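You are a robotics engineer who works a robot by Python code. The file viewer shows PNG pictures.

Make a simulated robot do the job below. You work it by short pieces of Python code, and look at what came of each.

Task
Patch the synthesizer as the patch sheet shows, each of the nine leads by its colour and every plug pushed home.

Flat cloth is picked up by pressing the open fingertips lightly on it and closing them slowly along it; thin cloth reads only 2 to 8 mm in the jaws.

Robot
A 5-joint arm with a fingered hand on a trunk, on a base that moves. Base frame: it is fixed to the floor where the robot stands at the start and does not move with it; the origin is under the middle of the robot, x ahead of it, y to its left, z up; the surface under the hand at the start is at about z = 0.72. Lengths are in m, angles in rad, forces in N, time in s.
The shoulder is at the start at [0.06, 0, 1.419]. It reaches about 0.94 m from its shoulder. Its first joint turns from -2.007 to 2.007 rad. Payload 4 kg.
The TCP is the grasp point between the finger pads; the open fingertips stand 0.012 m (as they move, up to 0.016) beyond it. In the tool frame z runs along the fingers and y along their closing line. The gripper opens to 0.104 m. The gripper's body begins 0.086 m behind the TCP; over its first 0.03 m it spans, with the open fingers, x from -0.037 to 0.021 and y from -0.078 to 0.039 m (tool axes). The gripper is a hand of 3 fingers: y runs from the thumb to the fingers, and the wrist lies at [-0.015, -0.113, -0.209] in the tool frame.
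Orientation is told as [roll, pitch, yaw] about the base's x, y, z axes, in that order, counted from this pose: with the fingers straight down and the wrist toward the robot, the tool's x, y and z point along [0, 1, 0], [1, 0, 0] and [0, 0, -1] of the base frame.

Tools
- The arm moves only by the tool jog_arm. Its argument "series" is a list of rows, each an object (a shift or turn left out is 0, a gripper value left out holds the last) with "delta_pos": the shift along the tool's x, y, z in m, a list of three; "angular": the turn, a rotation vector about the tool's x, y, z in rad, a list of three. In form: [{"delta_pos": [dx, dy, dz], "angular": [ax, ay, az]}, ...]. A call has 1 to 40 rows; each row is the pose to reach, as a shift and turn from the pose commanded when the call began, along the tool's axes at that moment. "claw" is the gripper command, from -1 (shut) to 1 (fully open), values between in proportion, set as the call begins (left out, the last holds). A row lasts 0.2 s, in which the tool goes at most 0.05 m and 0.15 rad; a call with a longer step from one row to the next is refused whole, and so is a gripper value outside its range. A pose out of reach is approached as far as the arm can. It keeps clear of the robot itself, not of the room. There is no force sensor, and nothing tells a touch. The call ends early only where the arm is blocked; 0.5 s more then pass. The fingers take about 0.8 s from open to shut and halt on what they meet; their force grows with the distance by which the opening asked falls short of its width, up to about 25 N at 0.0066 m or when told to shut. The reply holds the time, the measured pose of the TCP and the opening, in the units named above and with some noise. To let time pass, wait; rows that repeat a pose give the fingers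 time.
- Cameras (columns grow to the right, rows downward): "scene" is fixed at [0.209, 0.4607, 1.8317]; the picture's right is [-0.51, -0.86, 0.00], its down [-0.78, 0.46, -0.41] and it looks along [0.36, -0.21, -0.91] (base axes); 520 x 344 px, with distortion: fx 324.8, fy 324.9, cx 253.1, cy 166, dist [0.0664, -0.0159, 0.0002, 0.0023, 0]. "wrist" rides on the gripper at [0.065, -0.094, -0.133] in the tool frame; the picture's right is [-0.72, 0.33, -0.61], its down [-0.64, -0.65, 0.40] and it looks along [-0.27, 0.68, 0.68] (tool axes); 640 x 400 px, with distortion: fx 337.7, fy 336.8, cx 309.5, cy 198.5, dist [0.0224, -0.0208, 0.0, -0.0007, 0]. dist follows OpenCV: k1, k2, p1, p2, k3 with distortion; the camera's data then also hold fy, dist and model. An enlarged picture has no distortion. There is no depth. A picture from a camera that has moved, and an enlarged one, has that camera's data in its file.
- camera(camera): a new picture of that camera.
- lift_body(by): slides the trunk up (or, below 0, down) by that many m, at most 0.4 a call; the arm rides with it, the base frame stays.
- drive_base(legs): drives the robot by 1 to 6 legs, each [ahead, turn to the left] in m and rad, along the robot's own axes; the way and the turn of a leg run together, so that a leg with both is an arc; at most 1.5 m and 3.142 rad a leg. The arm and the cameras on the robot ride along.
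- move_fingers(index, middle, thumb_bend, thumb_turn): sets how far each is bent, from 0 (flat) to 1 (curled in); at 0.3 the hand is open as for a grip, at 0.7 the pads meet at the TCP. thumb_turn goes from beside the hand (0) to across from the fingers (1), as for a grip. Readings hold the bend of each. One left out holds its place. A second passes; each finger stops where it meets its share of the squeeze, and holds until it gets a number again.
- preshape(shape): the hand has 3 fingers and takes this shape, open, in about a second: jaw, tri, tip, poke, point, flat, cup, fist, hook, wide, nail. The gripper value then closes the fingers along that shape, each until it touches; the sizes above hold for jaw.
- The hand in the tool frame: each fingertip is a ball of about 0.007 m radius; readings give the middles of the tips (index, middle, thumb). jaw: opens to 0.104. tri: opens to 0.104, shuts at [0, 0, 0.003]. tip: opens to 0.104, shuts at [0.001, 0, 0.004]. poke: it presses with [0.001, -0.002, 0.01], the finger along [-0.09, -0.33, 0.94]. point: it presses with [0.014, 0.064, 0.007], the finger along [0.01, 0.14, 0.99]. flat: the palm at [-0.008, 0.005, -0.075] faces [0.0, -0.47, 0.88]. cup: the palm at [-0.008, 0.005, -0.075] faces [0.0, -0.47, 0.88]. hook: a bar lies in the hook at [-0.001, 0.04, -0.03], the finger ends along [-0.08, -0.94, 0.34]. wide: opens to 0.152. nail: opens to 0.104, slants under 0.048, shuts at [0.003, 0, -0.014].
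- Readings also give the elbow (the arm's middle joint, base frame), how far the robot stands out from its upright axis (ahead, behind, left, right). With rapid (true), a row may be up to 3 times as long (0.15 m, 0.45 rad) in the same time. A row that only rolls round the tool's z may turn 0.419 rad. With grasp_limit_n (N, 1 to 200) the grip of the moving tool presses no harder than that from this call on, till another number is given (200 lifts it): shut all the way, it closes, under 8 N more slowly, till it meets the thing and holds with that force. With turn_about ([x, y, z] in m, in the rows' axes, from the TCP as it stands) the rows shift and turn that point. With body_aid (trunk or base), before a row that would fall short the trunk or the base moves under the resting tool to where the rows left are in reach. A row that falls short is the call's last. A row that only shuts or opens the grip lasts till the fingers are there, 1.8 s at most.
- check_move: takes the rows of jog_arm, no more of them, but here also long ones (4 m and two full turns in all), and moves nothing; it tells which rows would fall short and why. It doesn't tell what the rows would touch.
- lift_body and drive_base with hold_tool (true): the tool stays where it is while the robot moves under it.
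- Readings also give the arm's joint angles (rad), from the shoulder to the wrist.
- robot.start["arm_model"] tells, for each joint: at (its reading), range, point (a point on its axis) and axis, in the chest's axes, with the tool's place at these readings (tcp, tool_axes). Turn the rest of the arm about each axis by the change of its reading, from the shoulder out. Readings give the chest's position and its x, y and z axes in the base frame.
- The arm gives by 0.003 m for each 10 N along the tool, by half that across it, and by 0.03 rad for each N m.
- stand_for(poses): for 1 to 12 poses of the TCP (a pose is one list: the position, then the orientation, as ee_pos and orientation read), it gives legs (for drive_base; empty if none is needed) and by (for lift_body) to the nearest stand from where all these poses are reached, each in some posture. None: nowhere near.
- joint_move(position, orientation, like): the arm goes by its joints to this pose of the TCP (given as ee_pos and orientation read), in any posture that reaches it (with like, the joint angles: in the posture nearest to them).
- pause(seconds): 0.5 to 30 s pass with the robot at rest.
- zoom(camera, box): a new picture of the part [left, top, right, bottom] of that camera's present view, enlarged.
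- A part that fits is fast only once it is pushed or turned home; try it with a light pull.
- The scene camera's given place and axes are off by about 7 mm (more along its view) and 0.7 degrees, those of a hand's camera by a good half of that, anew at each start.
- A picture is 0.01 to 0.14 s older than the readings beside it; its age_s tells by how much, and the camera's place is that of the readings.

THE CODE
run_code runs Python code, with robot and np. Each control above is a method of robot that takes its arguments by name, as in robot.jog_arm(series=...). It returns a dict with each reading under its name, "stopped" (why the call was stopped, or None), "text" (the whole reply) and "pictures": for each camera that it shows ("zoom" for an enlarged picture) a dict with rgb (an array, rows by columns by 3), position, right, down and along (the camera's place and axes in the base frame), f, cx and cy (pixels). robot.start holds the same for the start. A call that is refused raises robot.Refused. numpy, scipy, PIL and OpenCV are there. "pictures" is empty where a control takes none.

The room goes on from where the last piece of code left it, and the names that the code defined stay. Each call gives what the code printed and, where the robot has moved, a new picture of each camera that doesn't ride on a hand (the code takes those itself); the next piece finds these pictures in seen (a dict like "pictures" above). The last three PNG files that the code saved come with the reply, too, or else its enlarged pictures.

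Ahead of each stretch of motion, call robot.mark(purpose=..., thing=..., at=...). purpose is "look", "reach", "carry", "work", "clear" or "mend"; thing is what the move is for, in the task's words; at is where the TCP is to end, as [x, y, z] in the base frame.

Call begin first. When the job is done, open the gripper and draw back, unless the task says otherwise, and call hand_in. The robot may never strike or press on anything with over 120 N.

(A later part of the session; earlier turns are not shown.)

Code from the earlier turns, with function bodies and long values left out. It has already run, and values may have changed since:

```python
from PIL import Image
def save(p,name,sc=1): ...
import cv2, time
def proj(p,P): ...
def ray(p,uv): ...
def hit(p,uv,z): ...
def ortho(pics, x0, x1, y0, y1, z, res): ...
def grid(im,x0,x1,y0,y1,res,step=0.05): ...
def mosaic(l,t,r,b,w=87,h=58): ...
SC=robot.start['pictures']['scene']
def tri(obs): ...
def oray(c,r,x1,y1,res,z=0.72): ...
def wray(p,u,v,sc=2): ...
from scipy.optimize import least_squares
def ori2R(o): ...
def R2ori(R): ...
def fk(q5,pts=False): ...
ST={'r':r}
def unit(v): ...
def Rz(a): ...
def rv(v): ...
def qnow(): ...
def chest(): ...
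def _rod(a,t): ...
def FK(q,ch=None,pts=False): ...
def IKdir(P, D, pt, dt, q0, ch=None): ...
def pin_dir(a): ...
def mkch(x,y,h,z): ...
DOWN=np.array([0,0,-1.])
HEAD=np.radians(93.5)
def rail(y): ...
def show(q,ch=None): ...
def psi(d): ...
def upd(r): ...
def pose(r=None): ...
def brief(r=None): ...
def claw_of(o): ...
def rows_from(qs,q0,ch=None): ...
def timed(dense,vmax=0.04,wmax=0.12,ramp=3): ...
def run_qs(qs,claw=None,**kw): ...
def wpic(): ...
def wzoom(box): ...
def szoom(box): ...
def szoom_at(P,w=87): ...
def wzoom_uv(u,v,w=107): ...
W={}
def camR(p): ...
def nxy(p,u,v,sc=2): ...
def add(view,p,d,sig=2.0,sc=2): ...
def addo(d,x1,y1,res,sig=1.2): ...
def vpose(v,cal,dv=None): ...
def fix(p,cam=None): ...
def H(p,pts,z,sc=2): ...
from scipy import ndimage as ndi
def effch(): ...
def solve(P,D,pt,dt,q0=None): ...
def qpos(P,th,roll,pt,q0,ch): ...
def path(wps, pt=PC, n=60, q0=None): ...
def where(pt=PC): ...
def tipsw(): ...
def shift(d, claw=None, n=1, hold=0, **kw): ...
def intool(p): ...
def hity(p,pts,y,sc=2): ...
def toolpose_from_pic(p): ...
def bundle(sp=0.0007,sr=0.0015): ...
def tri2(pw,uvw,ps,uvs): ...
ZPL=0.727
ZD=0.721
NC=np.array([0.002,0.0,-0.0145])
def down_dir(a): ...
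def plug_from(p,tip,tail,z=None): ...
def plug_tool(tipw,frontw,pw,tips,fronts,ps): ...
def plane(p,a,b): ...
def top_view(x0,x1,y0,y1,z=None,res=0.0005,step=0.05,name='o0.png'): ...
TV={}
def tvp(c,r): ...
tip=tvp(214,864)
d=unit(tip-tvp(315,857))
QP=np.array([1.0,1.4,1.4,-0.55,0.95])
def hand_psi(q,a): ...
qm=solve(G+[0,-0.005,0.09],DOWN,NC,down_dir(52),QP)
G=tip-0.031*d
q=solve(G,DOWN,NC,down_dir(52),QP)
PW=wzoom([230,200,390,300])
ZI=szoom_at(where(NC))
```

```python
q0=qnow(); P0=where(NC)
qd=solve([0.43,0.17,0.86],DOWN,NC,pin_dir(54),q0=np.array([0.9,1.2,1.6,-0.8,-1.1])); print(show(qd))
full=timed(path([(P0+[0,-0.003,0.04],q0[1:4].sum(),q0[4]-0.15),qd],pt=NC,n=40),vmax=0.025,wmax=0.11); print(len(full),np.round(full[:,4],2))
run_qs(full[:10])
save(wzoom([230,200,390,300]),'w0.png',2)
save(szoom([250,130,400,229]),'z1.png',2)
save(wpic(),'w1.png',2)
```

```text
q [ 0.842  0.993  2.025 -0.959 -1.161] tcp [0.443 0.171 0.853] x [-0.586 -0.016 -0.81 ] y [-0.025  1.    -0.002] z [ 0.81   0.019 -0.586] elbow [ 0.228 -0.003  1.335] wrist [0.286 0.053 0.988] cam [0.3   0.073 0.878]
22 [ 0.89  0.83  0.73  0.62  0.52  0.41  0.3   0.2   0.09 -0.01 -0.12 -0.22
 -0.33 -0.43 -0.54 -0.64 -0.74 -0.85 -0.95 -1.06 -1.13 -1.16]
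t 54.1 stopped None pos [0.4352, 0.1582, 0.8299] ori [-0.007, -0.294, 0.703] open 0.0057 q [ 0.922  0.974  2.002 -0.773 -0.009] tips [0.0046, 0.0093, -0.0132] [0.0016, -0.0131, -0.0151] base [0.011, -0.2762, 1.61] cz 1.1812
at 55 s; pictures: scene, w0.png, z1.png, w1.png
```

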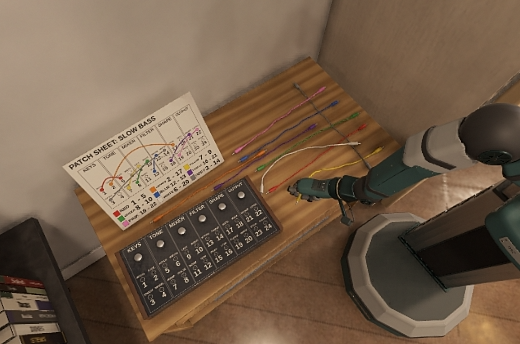

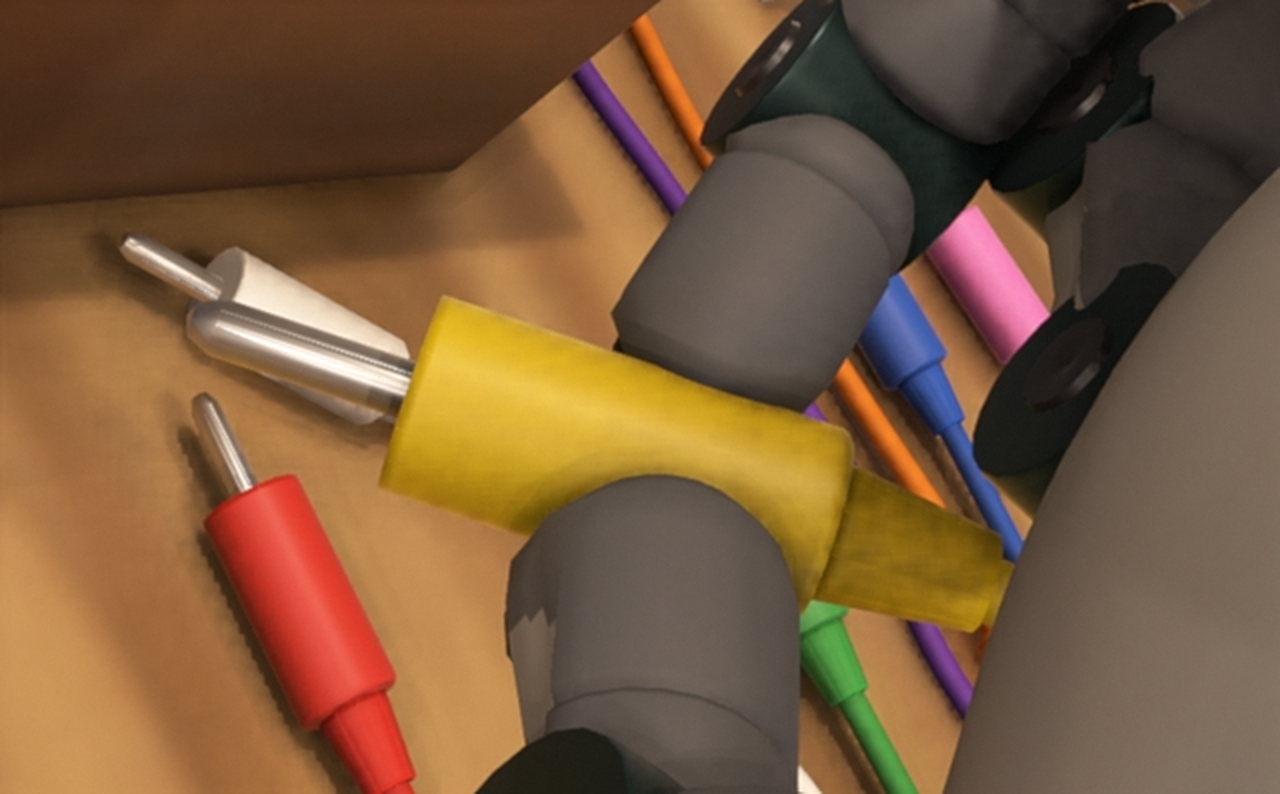

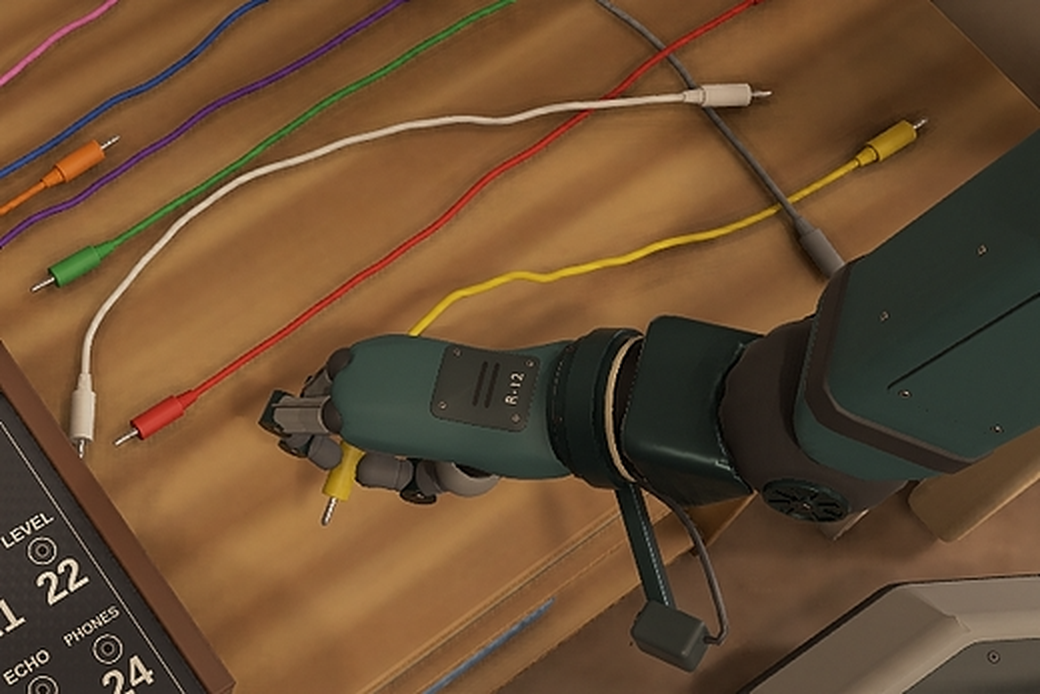

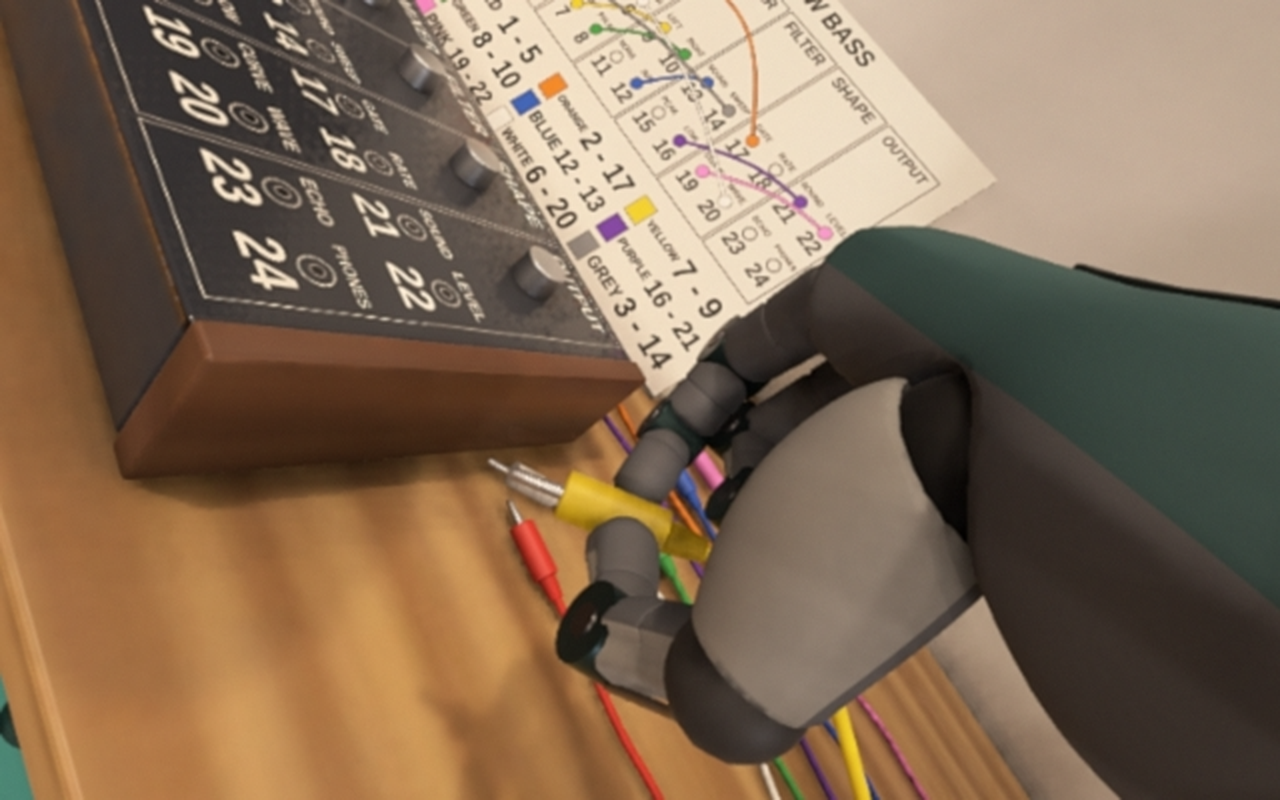

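```python
PW2=wzoom([230,200,390,300]); ZI2=szoom_at(where(NC)); save(ZI2,'z1.png',2); save(ZI,'z0.png',2)
print(ST['r']['text'])
import colorsys
def plug_edges(p,guess_tip,guess_dir,verbose=True):
    pass
# silhouette model of a plug for overlays
def ring(c,d,r,n=48):
    u=unit(np.cross(d,[0.3,0.5,0.8])); v=np.cross(d,u); t=np.linspace(0,2*np.pi,n); return c+r*(np.outer(np.cos(t),u)+np.outer(np.sin(t),v))
def sil(o,c,d,r):
    w=o-c; w=w-(w@d)*d; L=np.linalg.norm(w); w=w/L; s=np.cross(d,w); ca=r/L; sa=np.sqrt(1-ca*ca); return c+r*(ca*w+sa*s),c+r*(ca*w-sa*s)
def overlay(p,tip,d,name,sc=2,extra=None):
    im=np.array(Image.fromarray(p['rgb']).resize((p['rgb'].shape[1]*sc,p['rgb'].shape[0]*sc),Image.LANCZOS))
    def line(P,col=(0,255,255)):
        uv=(proj(p,P)+.5)*sc-.5; cv2.polylines(im,[np.round(uv*16).astype(np.int32)],False,col,1,cv2.LINE_AA,4)
    if tip is not None:
      for s0,s1,r in [(0.002,0.014,0.00175),(0.014,0.040,0.006)]:
        a=sil(p['position'],tip-s0*d,d,r); b=sil(p['position'],tip-s1*d,d,r)
        line([a[0],b[0]]);line([a[1],b[1]]); line(ring(tip-s0*d,d,r)); line(ring(tip-s1*d,d,r))
      line(ring(tip,d,0.0007)); line(ring(tip-0.05*d,d,0.003))
    for P,col in (extra or []): line(P,col)
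    Image.fromarray(im).save(name)
```

```text
t: 54.1
ee_pos: [0.4352, 0.1582, 0.8299]
orientation: [-0.007, -0.294, 0.703]
opening: 0.0057
shape: nail
bend: [0.75, 1.0, 0.5, 1.0]
fingertips: [[0.0046, 0.0093, -0.0132], [-0.0092, -0.0017, -0.0569], [0.0016, -0.0131, -0.0151]]
joint angles: [0.922, 0.974, 0.0, 2.002, 0.0, -0.773, -0.009]
elbow: [0.2405, -0.024, 1.3421]
joints allow a turn about the tool's z of: [0.0, 0.0]
trunk travel left (down, up): [-0.692, 0.298]
robot x, y, heading: [0.011, -0.2762, 1.61]
stands out: [0.449, 0.286, 0.326, 0.477]
chest position: [0.0126, -0.276, 1.1812]
chest axes: [[-0.0454, 0.999, 0.0], [-0.999, -0.0454, 0.0001], [0.0001, 0.0, 1.0]]
at 55 s; pictures: z1.png, z0.png
```

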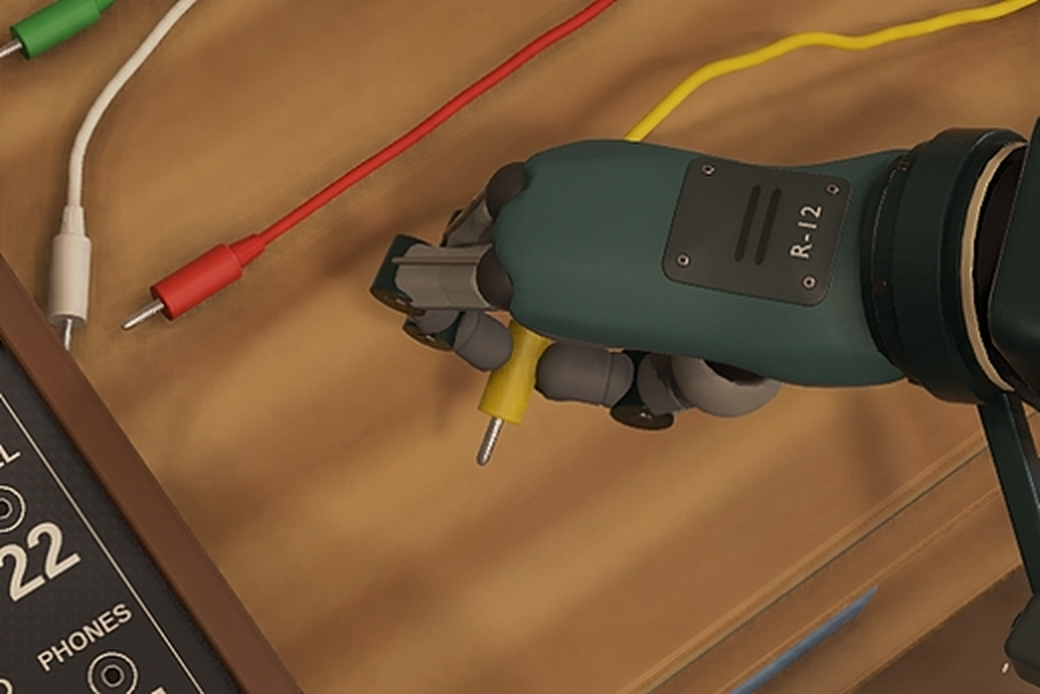

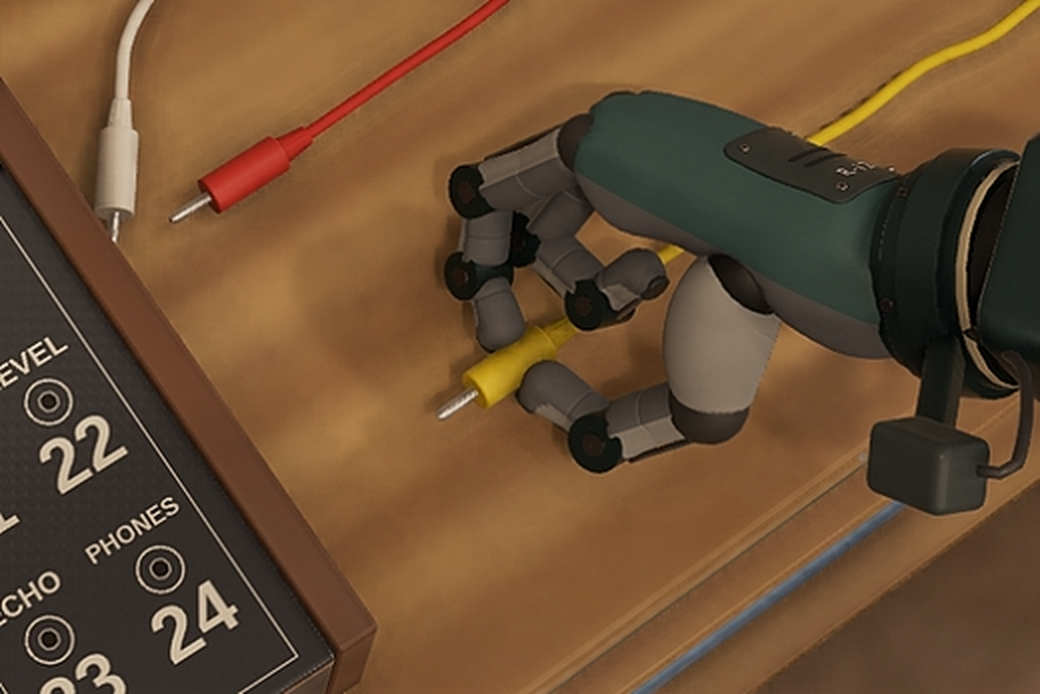

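```python
def axis2(pw,wa,wb,ps,sa,sb):
    P,e=tri2(pw,wa,ps,sa); o1,n1=plane(pw,wa,wb); o2,n2=plane(ps,sa,sb); d=unit(np.cross(n1,n2))
    B,_=tri2(pw,wb,ps,sb); d*=np.sign(d@(P-B)); pm,Rm=toolpose_from_pic(pw); t=Rm.T@(P-pm); dt=Rm.T@d
    print('tip',np.round(t,4),'dir',np.round(dt,3),'a %.1f'%np.degrees(np.arctan2(dt[0],dt[2])),'world',np.round(d,3),'e',round(e,4),'planes',np.degrees(np.arccos(abs(n1@n2))))
    for i in (0,2):
        v=np.array(pw['r']['fingertips'][i])-t; al=v@dt; print('   finger along %.4f'%al,np.round(v-al*dt,4))
    return t,dt
axis2(PW,(198,346),(840,511),ZI,(437,417),(572,326))
axis2(PW2,(188,320),(826,521),ZI2,(481,465),(531,335));
```

```text
tip [ 0.0277 -0.0045  0.0039] dir [ 0.798 -0.071  0.598] a 53.2 world [-0.058  0.998  0.02 ] e 0.0002 planes 24.69875518128408
   finger along -0.0315 [0.0003 0.0116 0.001 ]
   finger along -0.0315 [-0.0009 -0.0108 -0.0001]
tip [ 0.0293 -0.0046  0.0026] dir [ 0.862 -0.089  0.498] a 60.0 world [-0.507  0.695 -0.509] e 0.0002 planes 51.13651242294527
   finger along -0.0304 [ 0.0015  0.0112 -0.0006]
   finger along -0.0319 [-0.0001 -0.0114 -0.0018]
at 55 s; pictures: none, as the robot has not moved
```

```python
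qs=timed(path([full[15]],pt=NC,n=20),vmax=0.025,wmax=0.11)
run_qs(qs,grasp_limit_n=9)
PW3=wzoom([230,200,390,300]); save(PW3,'w0.png',2)
ZI3=szoom_at(where(NC)); save(ZI3,'z1.png',2)
save(wpic(),'w1.png',2)
```

```text
t 57.3 stopped None pos [0.438, 0.1636, 0.845] ori [-0.547, -0.223, 1.252] open 0.0057 q [ 0.876  0.958  2.021 -0.846 -0.642] tips [0.0038, 0.0076, -0.0145] [0.0034, -0.0136, -0.0153] base [0.011, -0.2762, 1.61] cz 1.1812
at 57 s; pictures: scene, w0.png, z1.png, w1.png
```

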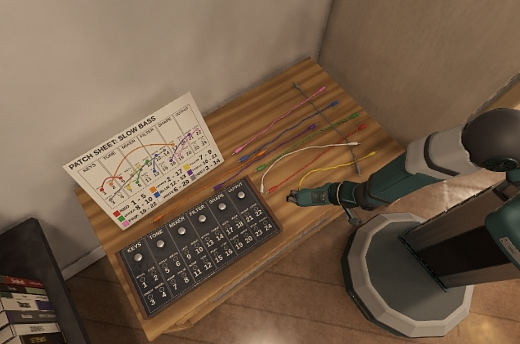

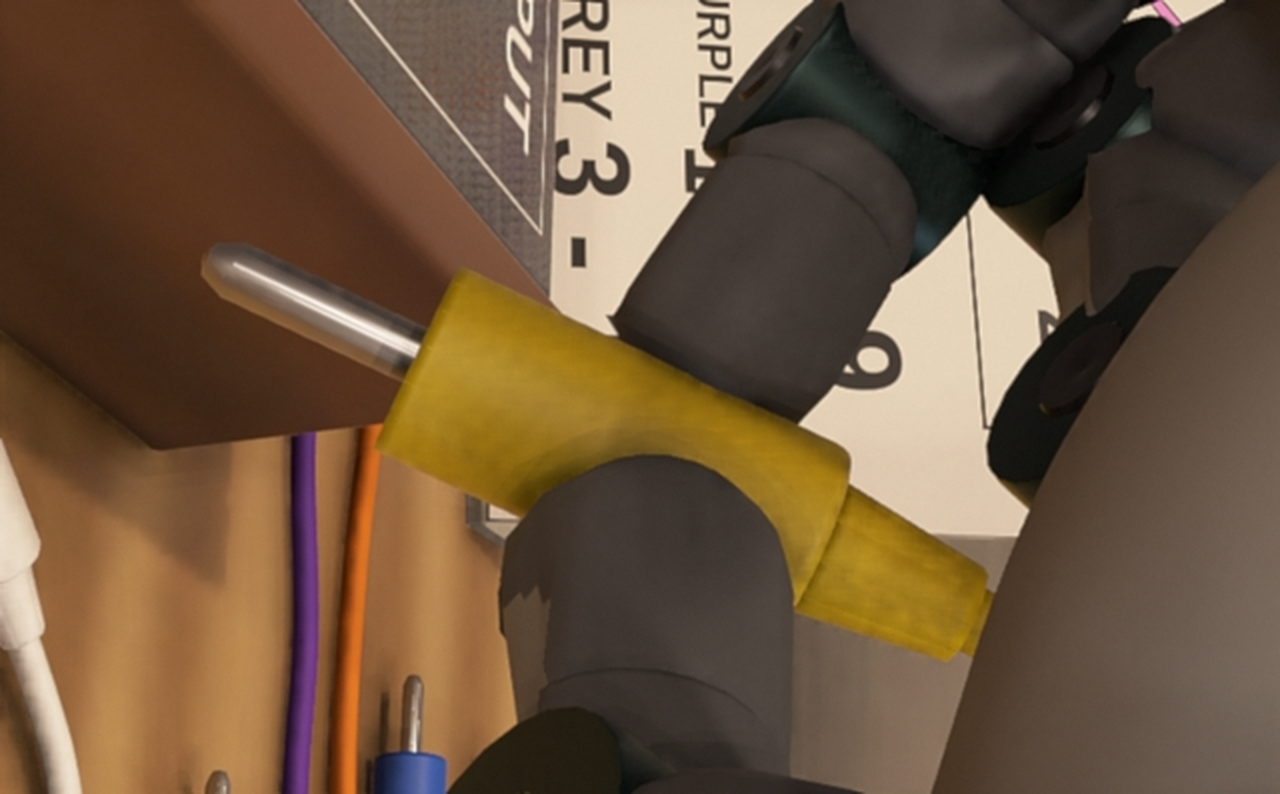

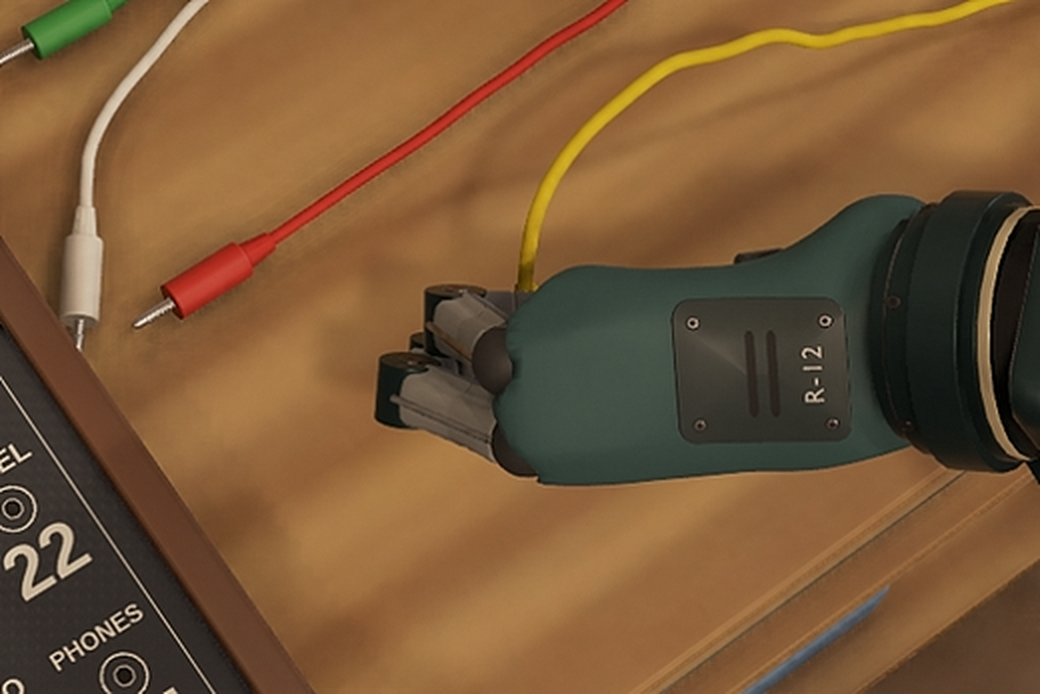

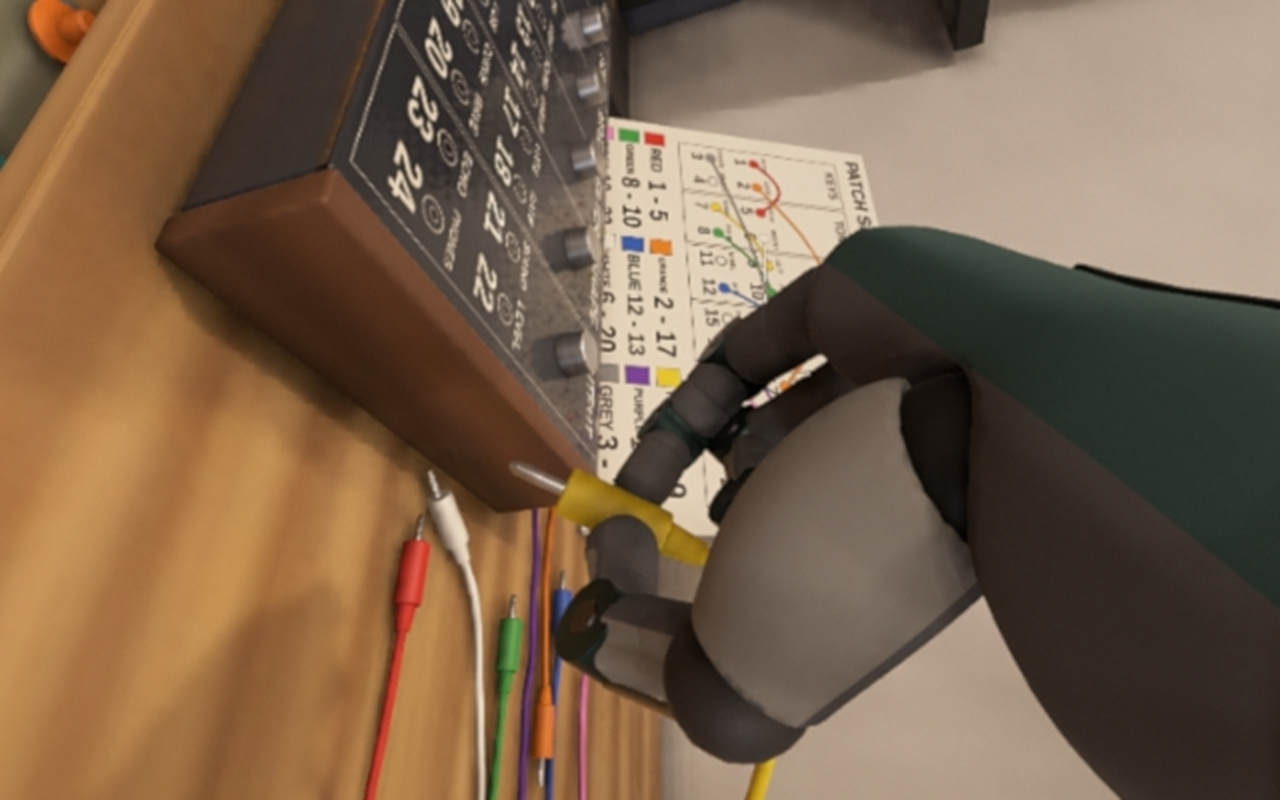

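```python
def sample(img,uv):
    return np.stack([ndi.map_coordinates(img[...,k],[uv[...,1],uv[...,0]],order=1,mode='nearest') for k in range(3)],-1)
def model_pts(p,tip,d,srange=(0.0150,0.039)):
    # outline points (pixel), outward normals, kind
    o=p['position']; out=[];nor=[];kind=[]
    ax=proj(p,[tip,tip-0.04*d]); t=unit(ax[0]-ax[1]); n=np.array([-t[1],t[0]])
    def side(ss,r,k):
        for s in ss:
            c=tip-s*d; uc=proj(p,c)[0]
            for P in sil(o,c,d,r):
                u=proj(p,P)[0]; out.append(u); nor.append(n*np.sign((u-uc)@n)); kind.append(k)
    side(np.linspace(srange[0],srange[1],22),RB,0); side(np.linspace(0.003,0.011,9),RP,1)
    c=tip-LP*d; w=o-c; wn=unit(w-(w@d)*d); s=np.cross(d,wn); face=w@d>0
    for ang in np.radians([-70,-60,-50,-40,-30,30,40,50,60,70]):
        P=c+(RB-0.0003)*(np.cos(ang)*wn*(-1 if face else 1)+np.sin(ang)*s); out.append(proj(p,P)[0]); nor.append(t); kind.append(2)
    c=tip-(LP+LB)*d; w=o-c; face=w@d<0
    for ang in np.radians([-68,-60,-52,52,60,68]):
        P=c+(RB-0.0003)*(np.cos(ang)*wn*(-1 if face else 1)+np.sin(ang)*s); out.append(proj(p,P)[0]); nor.append(-t); kind.append(3)
    for k in (-0.0004,0,0.0004):
        out.append(proj(p,tip+k*s)[0]); nor.append(t); kind.append(4)
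    return np.array(out),np.array(nor),np.array(kind)
RB=0.006;RP=0.00175;LP=0.014;LB=0.026
def fit_plug(p,tip,d,prior=None,ranges=(7,4,2.5,2),show_=None):
    img=ndi.gaussian_filter(p['rgb'].astype(float),(0.7,0.7,0))
    feat=np.log(img+12); 
    for Rg in ranges:
        uv,nn,kind=model_pts(p,tip,d); ts=np.arange(-Rg,Rg+.01,0.25)
        S=uv[:,None]+ts[None,:,None]*nn[:,None]
        g=np.linalg.norm(sample(feat,S+nn[:,None]*1.0)-sample(feat,S-nn[:,None]*1.0),axis=-1)
        k=(g*np.exp(-0.5*(ts/(Rg*1.2))**2)).argmax(1); gm=g[np.arange(len(k)),k]; tgt=uv+ts[k][:,None]*nn
        w=np.clip(gm/0.35,0,1)*((k>0)&(k<len(ts)-1))
        u1=unit(np.cross(d,[0,1,0.01]));u2=np.cross(d,u1)
        def f(x):
            dd=unit(d+x[3]*u1+x[4]*u2); tt=tip+x[:3]; m,_,_=model_pts(p,tt,dd)
            r=((m-tgt)*nn).sum(1)*w/0.4
            return np.r_[r,prior(tt,dd) if prior else []]
        s=least_squares(f,np.zeros(5),x_scale=[1e-4]*3+[3e-3]*2,loss='cauchy',f_scale=1.5,max_nfev=25)
        tip=tip+s.x[:3]; d=unit(d+s.x[3]*u1+s.x[4]*u2)
    r=s.fun[:len(w)]*0.4; good=(np.abs(r)<1)&(w>0.3)
    if show_: 
        overlay(p,tip,d,show_); im=np.array(Image.open(show_))
        for u,gd in zip(tgt,good): cv2.circle(im,tuple(np.round((u+.5)*2-.5).astype(int)),2,(0,255,0) if gd else (255,0,0),-1)
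        Image.fromarray(im).save(show_)
    return tip,d,[int(good[kind==k].sum()) for k in range(5)]
def init_plug(p,tipuv,rearuv,y=-0.002):
    T=hity(p,[tipuv,rearuv],y); return T[0],unit(T[0]-T[1])
def rep(t,d): return 'tip %s a %.1f yaw %.1f'%(np.round(t,4),np.degrees(np.arctan2(d[0],d[2])),np.degrees(np.arcsin(d[1])))
for P_,a,b,nm in [(PW,(198,346),(840,511),'w0.png'),(PW2,(188,320),(826,521),'w1.png'),(PW3,(202,261),(824,534),'w2.png')]:
    p=intool(P_); t,d=init_plug(p,a,b,-0.003); t,d,g=fit_plug(p,t,d,show_=nm); print(rep(t,d),g)
upd(robot.pause(seconds=1.0))
PW4=wzoom([230,200,390,300]); t,d,g=fit_plug(intool(PW4),t,d); print(rep(t,d),g)
```

```text
tip [ 0.0265 -0.0015  0.0083] a 48.2 yaw 0.1 [28, 18, 0, 2, 3]
tip [ 0.0294 -0.0046  0.0034] a 58.7 yaw -5.3 [9, 9, 3, 3, 2]
tip [ 0.0312 -0.0018  0.0003] a 67.5 yaw -0.8 [30, 18, 10, 3, 3]
tip [ 0.0312 -0.0019  0.0002] a 67.6 yaw -0.9 [27, 18, 10, 3, 3]
at 58 s; pictures: scene, w0.png, w1.png, w2.png
```

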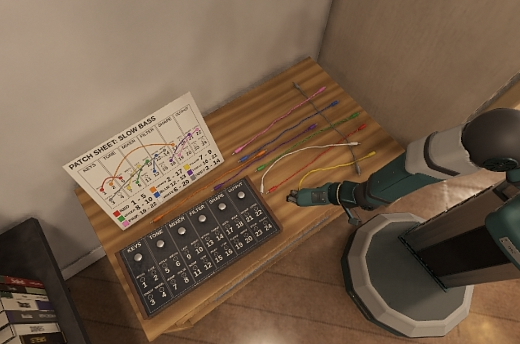

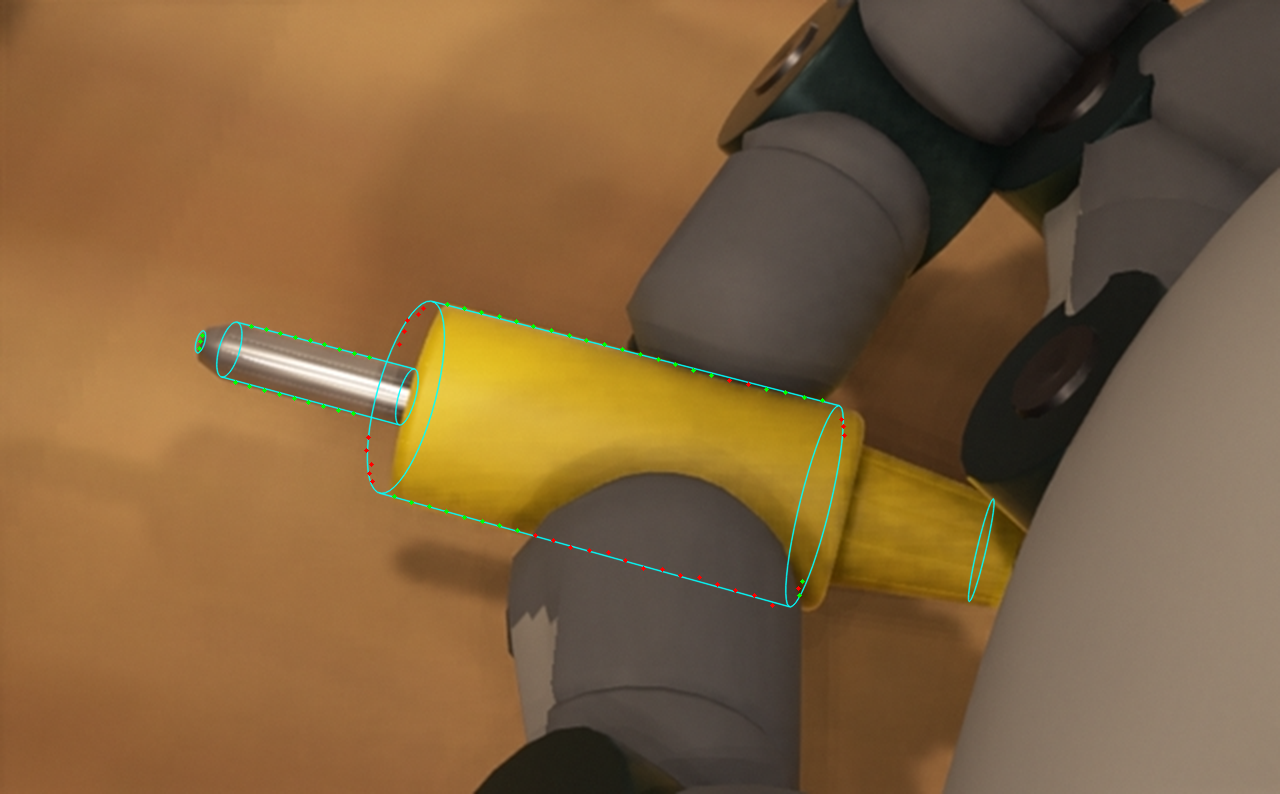

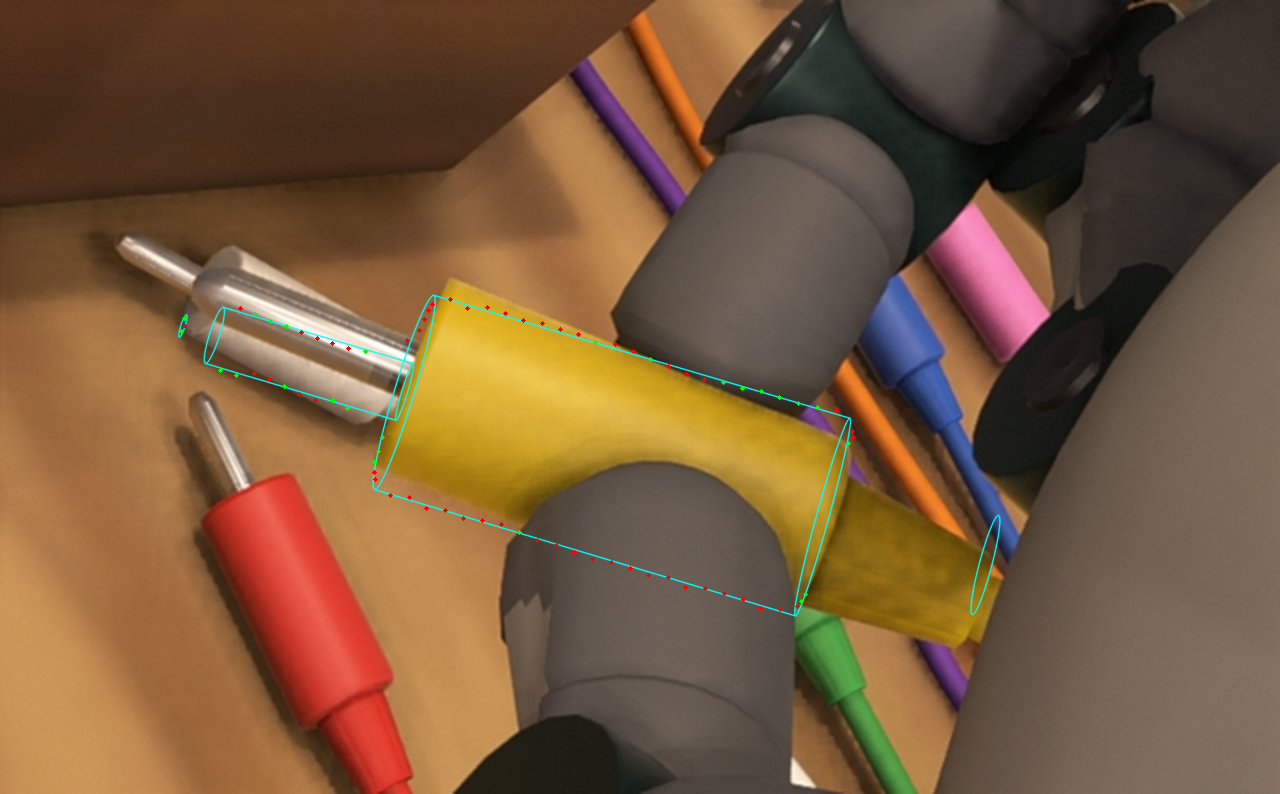

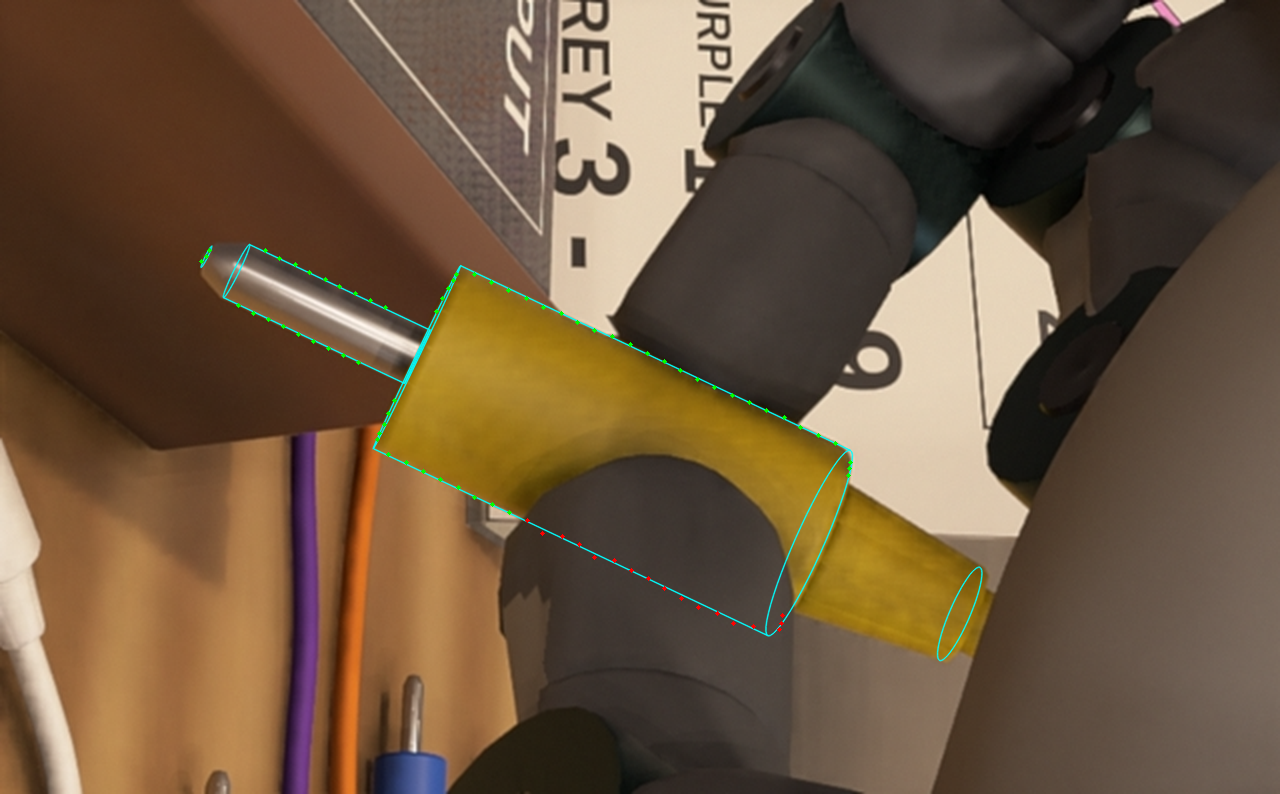

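```python
def pick_geom(P,ps,a,inward):
    # tool pose for a level pinch, and the arm's azimuth that it needs
    p=psi(ps); ar=np.radians(a); z=np.cos(ar)*p+np.sin(ar)*DOWN; x=np.sin(ar)*p-np.cos(ar)*DOWN; R=np.stack([x,np.cross(z,x),z],1)
    tcp=np.array(P)-R@NC; wr=tcp+R@np.array([-0.0151,-0.1135,-0.2092]); r_=R@np.array([0,0.6019,0.7986])
    phi=np.arctan2(r_[1],r_[0])+(np.pi if inward else 0); phi=(phi+np.pi)%(2*np.pi)-np.pi
    return tcp,R,wr,phi
def rail_stand(P,ps,a,inward,x0=0.0,head=HEAD):
    tcp,R,wr,phi=pick_geom(P,ps,a,inward)
    # shoulder = (x0,0)+s*u+0.06*u ; wr = shoulder + d*(cos phi, sin phi)
    u=np.array([np.cos(head),np.sin(head)]); s,d=np.linalg.solve(np.stack([u,[np.cos(phi),np.sin(phi)]],1),wr[:2]-[x0,0])
    return (np.array([x0,0])+(s-0.06)*u),d,phi,wr
for P,ps in [([0.42,0.30,0.789],-90),([0.44,0.30,0.789],-90),([0.44,0.30,0.789],-100),([0.47,0.30,0.789],-100),([0.43,0.05,0.728],-95),([0.47,0.0,0.728],-95),([0.5,0.0,0.728],-110),([0.52,-0.17,0.728],-120)]:
  for x0 in (0.0,0.05):
    b,d,phi,wr=rail_stand(P,ps,50,True,x0); ok=[]
    for zc in np.arange(0.95,1.35,0.04):
        q,e=IKdir(np.array(P),DOWN,NC,down_dir(50),np.array([1.0,1.6,0.6,1.8,-2.2]),mkch(b[0],b[1],HEAD,zc))
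        if e<1e-3 and q[1:4].sum()>3.2: ok.append((round(zc,2),round(q[2],2),round(q[3],2)))
    print(P,ps,'base',np.round(b,3),'d %.3f phi %.0f'%(d,np.degrees(phi)),ok[:1],ok[-1:])
z=robot.zoom(camera='scene',box=[400,90,520,300])['pictures']['zoom'];save(z,'z1.png',2)
```

```text
[0.42, 0.3, 0.789] -90 base [ 0.005 -0.076] d 0.700 phi 40 [] []
[0.42, 0.3, 0.789] -90 base [ 0.052 -0.035] d 0.637 phi 40 [(np.float64(0.95), np.float64(1.05), np.float64(1.93))] [(np.float64(1.19), np.float64(0.53), np.float64(1.83))]
[0.44, 0.3, 0.789] -90 base [ 0.006 -0.092] d 0.725 phi 40 [] []
[0.44, 0.3, 0.789] -90 base [ 0.053 -0.051] d 0.662 phi 40 [(np.float64(0.99), np.float64(0.83), np.float64(1.98))] [(np.float64(1.11), np.float64(0.57), np.float64(1.94))]
[0.44, 0.3, 0.789] -100 base [-0.001  0.015] d 0.673 phi 30 [(np.float64(1.07), np.float64(0.55), np.float64(2.01))] [(np.float64(1.07), np.float64(0.55), np.float64(2.01))]
[0.44, 0.3, 0.789] -100 base [0.047 0.044] d 0.617 phi 30 [(np.float64(0.95), np.float64(1.18), np.float64(1.87))] [(np.float64(1.23), np.float64(0.56), np.float64(1.75))]
[0.47, 0.3, 0.789] -100 base [ 0.    -0.002] d 0.707 phi 30 [] []
[0.47, 0.3, 0.789] -100 base [0.048 0.027] d 0.651 phi 30 [(np.float64(0.95), np.float64(0.95), np.float64(1.98))] [(np.float64(1.15), np.float64(0.55), np.float64(1.88))]
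[0.43, 0.05, 0.728] -95 base [ 0.016 -0.268] d 0.666 phi 35 [(np.float64(0.95), np.float64(0.77), np.float64(1.98))] [(np.float64(1.07), np.float64(0.36), np.float64(2.01))]
[0.43, 0.05, 0.728] -95 base [ 0.064 -0.234] d 0.607 phi 35 [(np.float64(0.95), np.float64(1.21), np.float64(1.75))] [(np.float64(1.19), np.float64(0.55), np.float64(1.72))]
[0.47, 0.0, 0.728] -95 base [ 0.021 -0.344] d 0.709 phi 35 [] []
[0.47, 0.0, 0.728] -95 base [ 0.069 -0.309] d 0.651 phi 35 [(np.float64(0.95), np.float64(0.91), np.float64(1.91))] [(np.float64(1.11), np.float64(0.41), np.float64(1.92))]
[0.5, 0.0, 0.728] -110 base [ 0.013 -0.209] d 0.688 phi 20 [] []
[0.5, 0.0, 0.728] -110 base [ 0.062 -0.191] d 0.636 phi 20 [(np.float64(0.95), np.float64(1.03), np.float64(1.85))] [(np.float64(1.15), np.float64(0.35), np.float64(1.89))]
[0.52, -0.17, 0.728] -120 base [ 0.018 -0.291] d 0.685 phi 10 [] []
[0.52, -0.17, 0.728] -120 base [ 0.067 -0.282] d 0.634 phi 10 [(np.float64(0.95), np.float64(1.04), np.float64(1.84))] [(np.float64(1.15), np.float64(0.4), np.float64(1.87))]
at 58 s; pictures: z1.png
```

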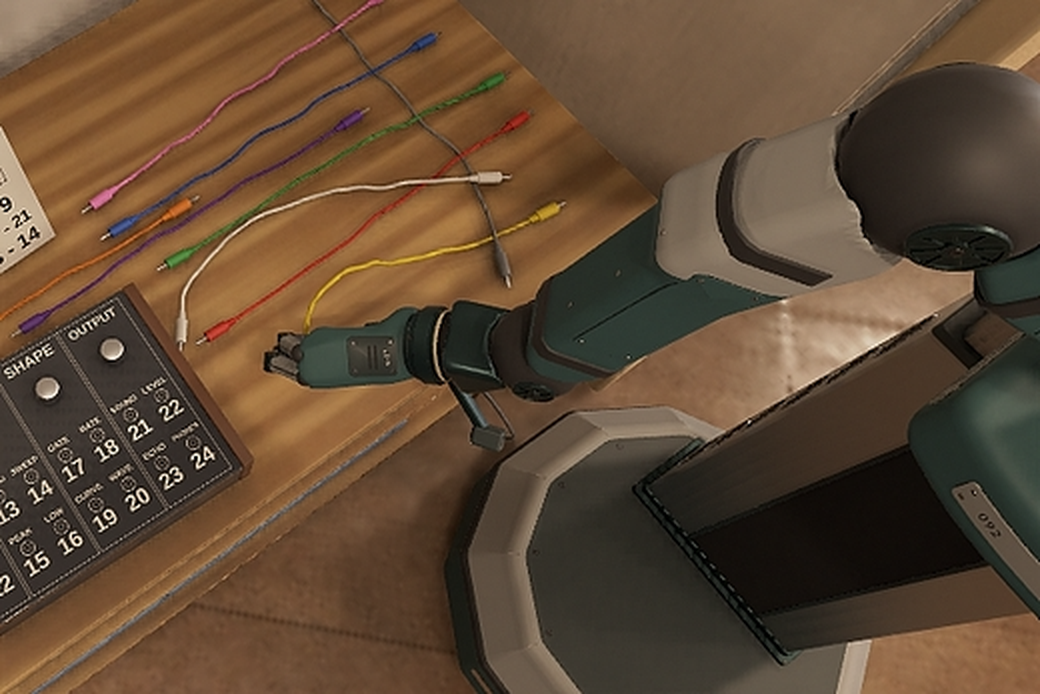

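```python
zf=fix(z,'S')
for zz in (0.0,0.05,0.1): print(zz,np.round(H(z,[(448,548),(455,682),(497,448),(570,408),(662,407),(868,690)],zz)[:,:2],3).tolist())
print('desk foot',np.round(H(z,[(430,420),(330,505),(150,640)],0.0)[:,:2],3).tolist())
print('desk top edge',np.round(H(z,[(400,397),(250,497),(30,650)],ZD)[:,:2],3).tolist())
save(wzoom([0,0,320,200]),'w1.png',2)
z2=szoom([400,150,520,344]); save(z2,'z1.png',2)
```

```text
0.0 [[0.221, -0.107], [0.053, 0.008], [0.311, -0.279], [0.302, -0.43], [0.222, -0.566], [-0.285, -0.532]]
0.05 [[0.221, -0.091], [0.057, 0.02], [0.308, -0.258], [0.299, -0.405], [0.221, -0.538], [-0.271, -0.505]]
0.1 [[0.221, -0.076], [0.062, 0.033], [0.305, -0.238], [0.297, -0.381], [0.221, -0.51], [-0.258, -0.478]]
desk foot [[0.408, -0.211], [0.378, 0.018], [0.35, 0.382]]
desk top edge [[0.366, 0.066], [0.359, 0.256], [0.345, 0.515]]
at 58 s; pictures: w1.png, z1.png
```

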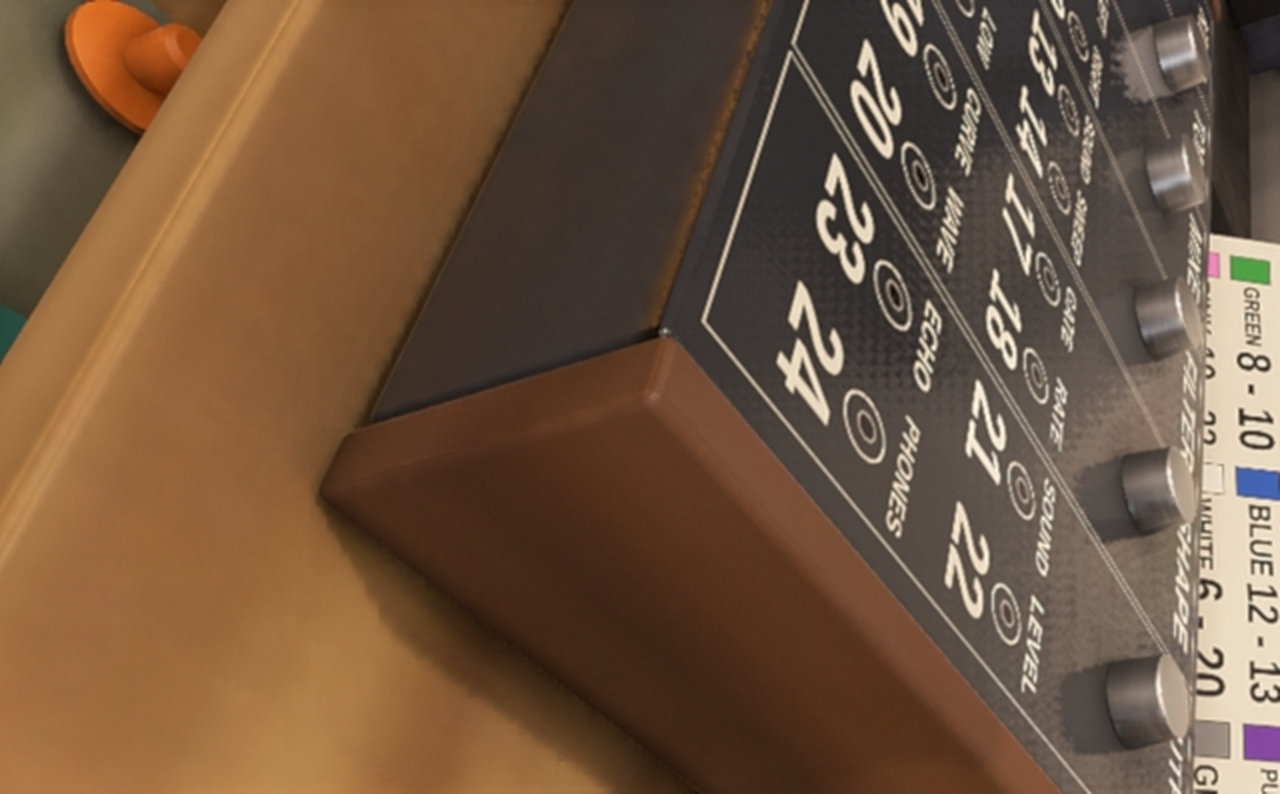

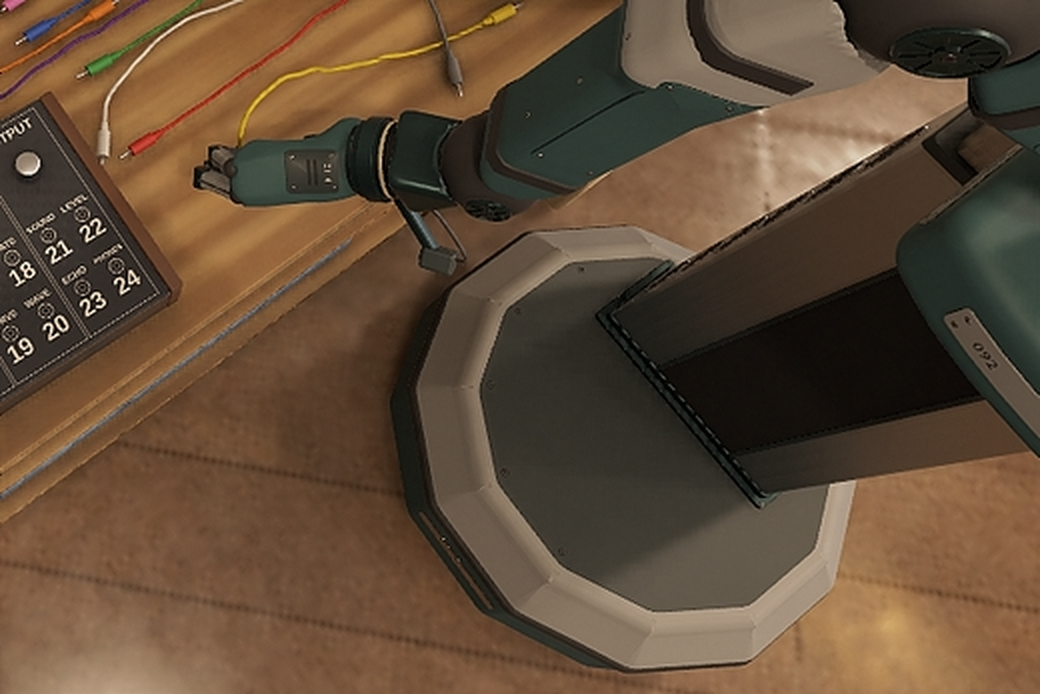

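```python
PT,PD=t.copy(),d.copy()
QI=np.array([0.9,1.2,1.6,-0.8,-1.2])
qd=solve([0.39,0.19,1.03],DOWN,NC,pin_dir(62),q0=QI); print(show(qd))
qs=timed(path([qd],pt=NC,n=30),vmax=0.03,wmax=0.11)
run_qs(qs,grasp_limit_n=12)
def look_plug(name='w0.png',box=(230,200,390,300)):
    global PT,PD,PWL
    PWL=wzoom(box); PT,PD,g=fit_plug(intool(PWL),PT,PD,ranges=(16,10,6,4,2.5,2),show_=name); print(rep(PT,PD),g)
look_plug()
save(szoom([230,100,420,226]),'z1.png',2)
save(wpic(),'w1.png',2)
```

```text
q [ 0.762  0.521  2.271 -0.837 -1.262] tcp [0.404 0.192 1.025] x [-0.464 -0.069 -0.883] y [-0.147  0.989 -0.001] z [ 0.873  0.129 -0.47 ] elbow [ 0.142 -0.064  1.457] wrist [0.245 0.054 1.137] cam [0.272 0.077 1.03 ]
t 60.5 stopped None pos [0.4028, 0.1919, 1.029] ori [-1.089, 0.0, 1.719] open 0.0049 q [ 0.763  0.511  2.278 -0.838 -1.265] tips [0.0052, 0.0073, -0.0127] [0.0034, -0.0136, -0.0153] base [0.011, -0.2762, 1.61] cz 1.1812
Traceback (most recent call last):
  File "code38", line 27, in fit_plug
    uv,nn,kind=model_pts(p,tip,d); ts=np.arange(-Rg,Rg+.01,0.25)
               ~~~~~~~~~^^^^^^^^^
  File "code38", line 12, in model_pts
    side(np.linspace(srange[0],srange[1],22),RB,0); side(np.linspace(0.003,0.011,9),RP,1)
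    ~~~~^^^^^^^^^^^^^^^^^^^^^^^^^^^^^^^^^^^^^^^^^^
  File "code38", line 10, in side
    for P in sil(o,c,d,r):
             ~~~^^^^^^^^^
  File "code35", line 10, in sil
    w=o-c; w=w-(w@d)*d; L=np.linalg.norm(w); w=w/L; s=np.cross(d,w); ca=r/L; sa=np.sqrt(1-ca*ca); return c+r*(ca*w+sa*s),c+r*(ca*w-sa*s)
                ~^~
ValueError: matmul: Input operand 1 does not have enough dimensions (has 0, gufunc core with signature (n?,k),(k,m?)->(n?,m?) requires 1)
at 61 s; pictures: scene, 177_zoom.png
```

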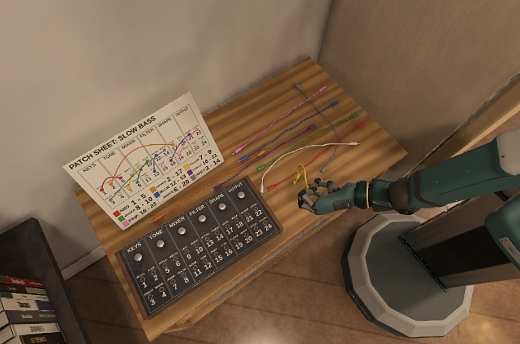

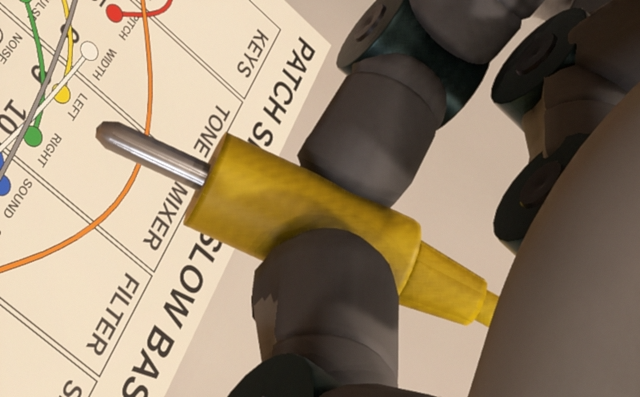

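```python
PT=np.array([0.0312,-0.0019,0.0002]); PD=unit([0.924,-0.015,0.381])
look_plug()
save(szoom([250,110,400,209]),'z1.png',2)
save(wpic(),'w1.png',2)
```

```text
tip [ 0.0316 -0.0019  0.0009] a 66.5 yaw -0.6 [30, 18, 8, 3, 3]
at 61 s; pictures: w0.png, z1.png, w1.png
```

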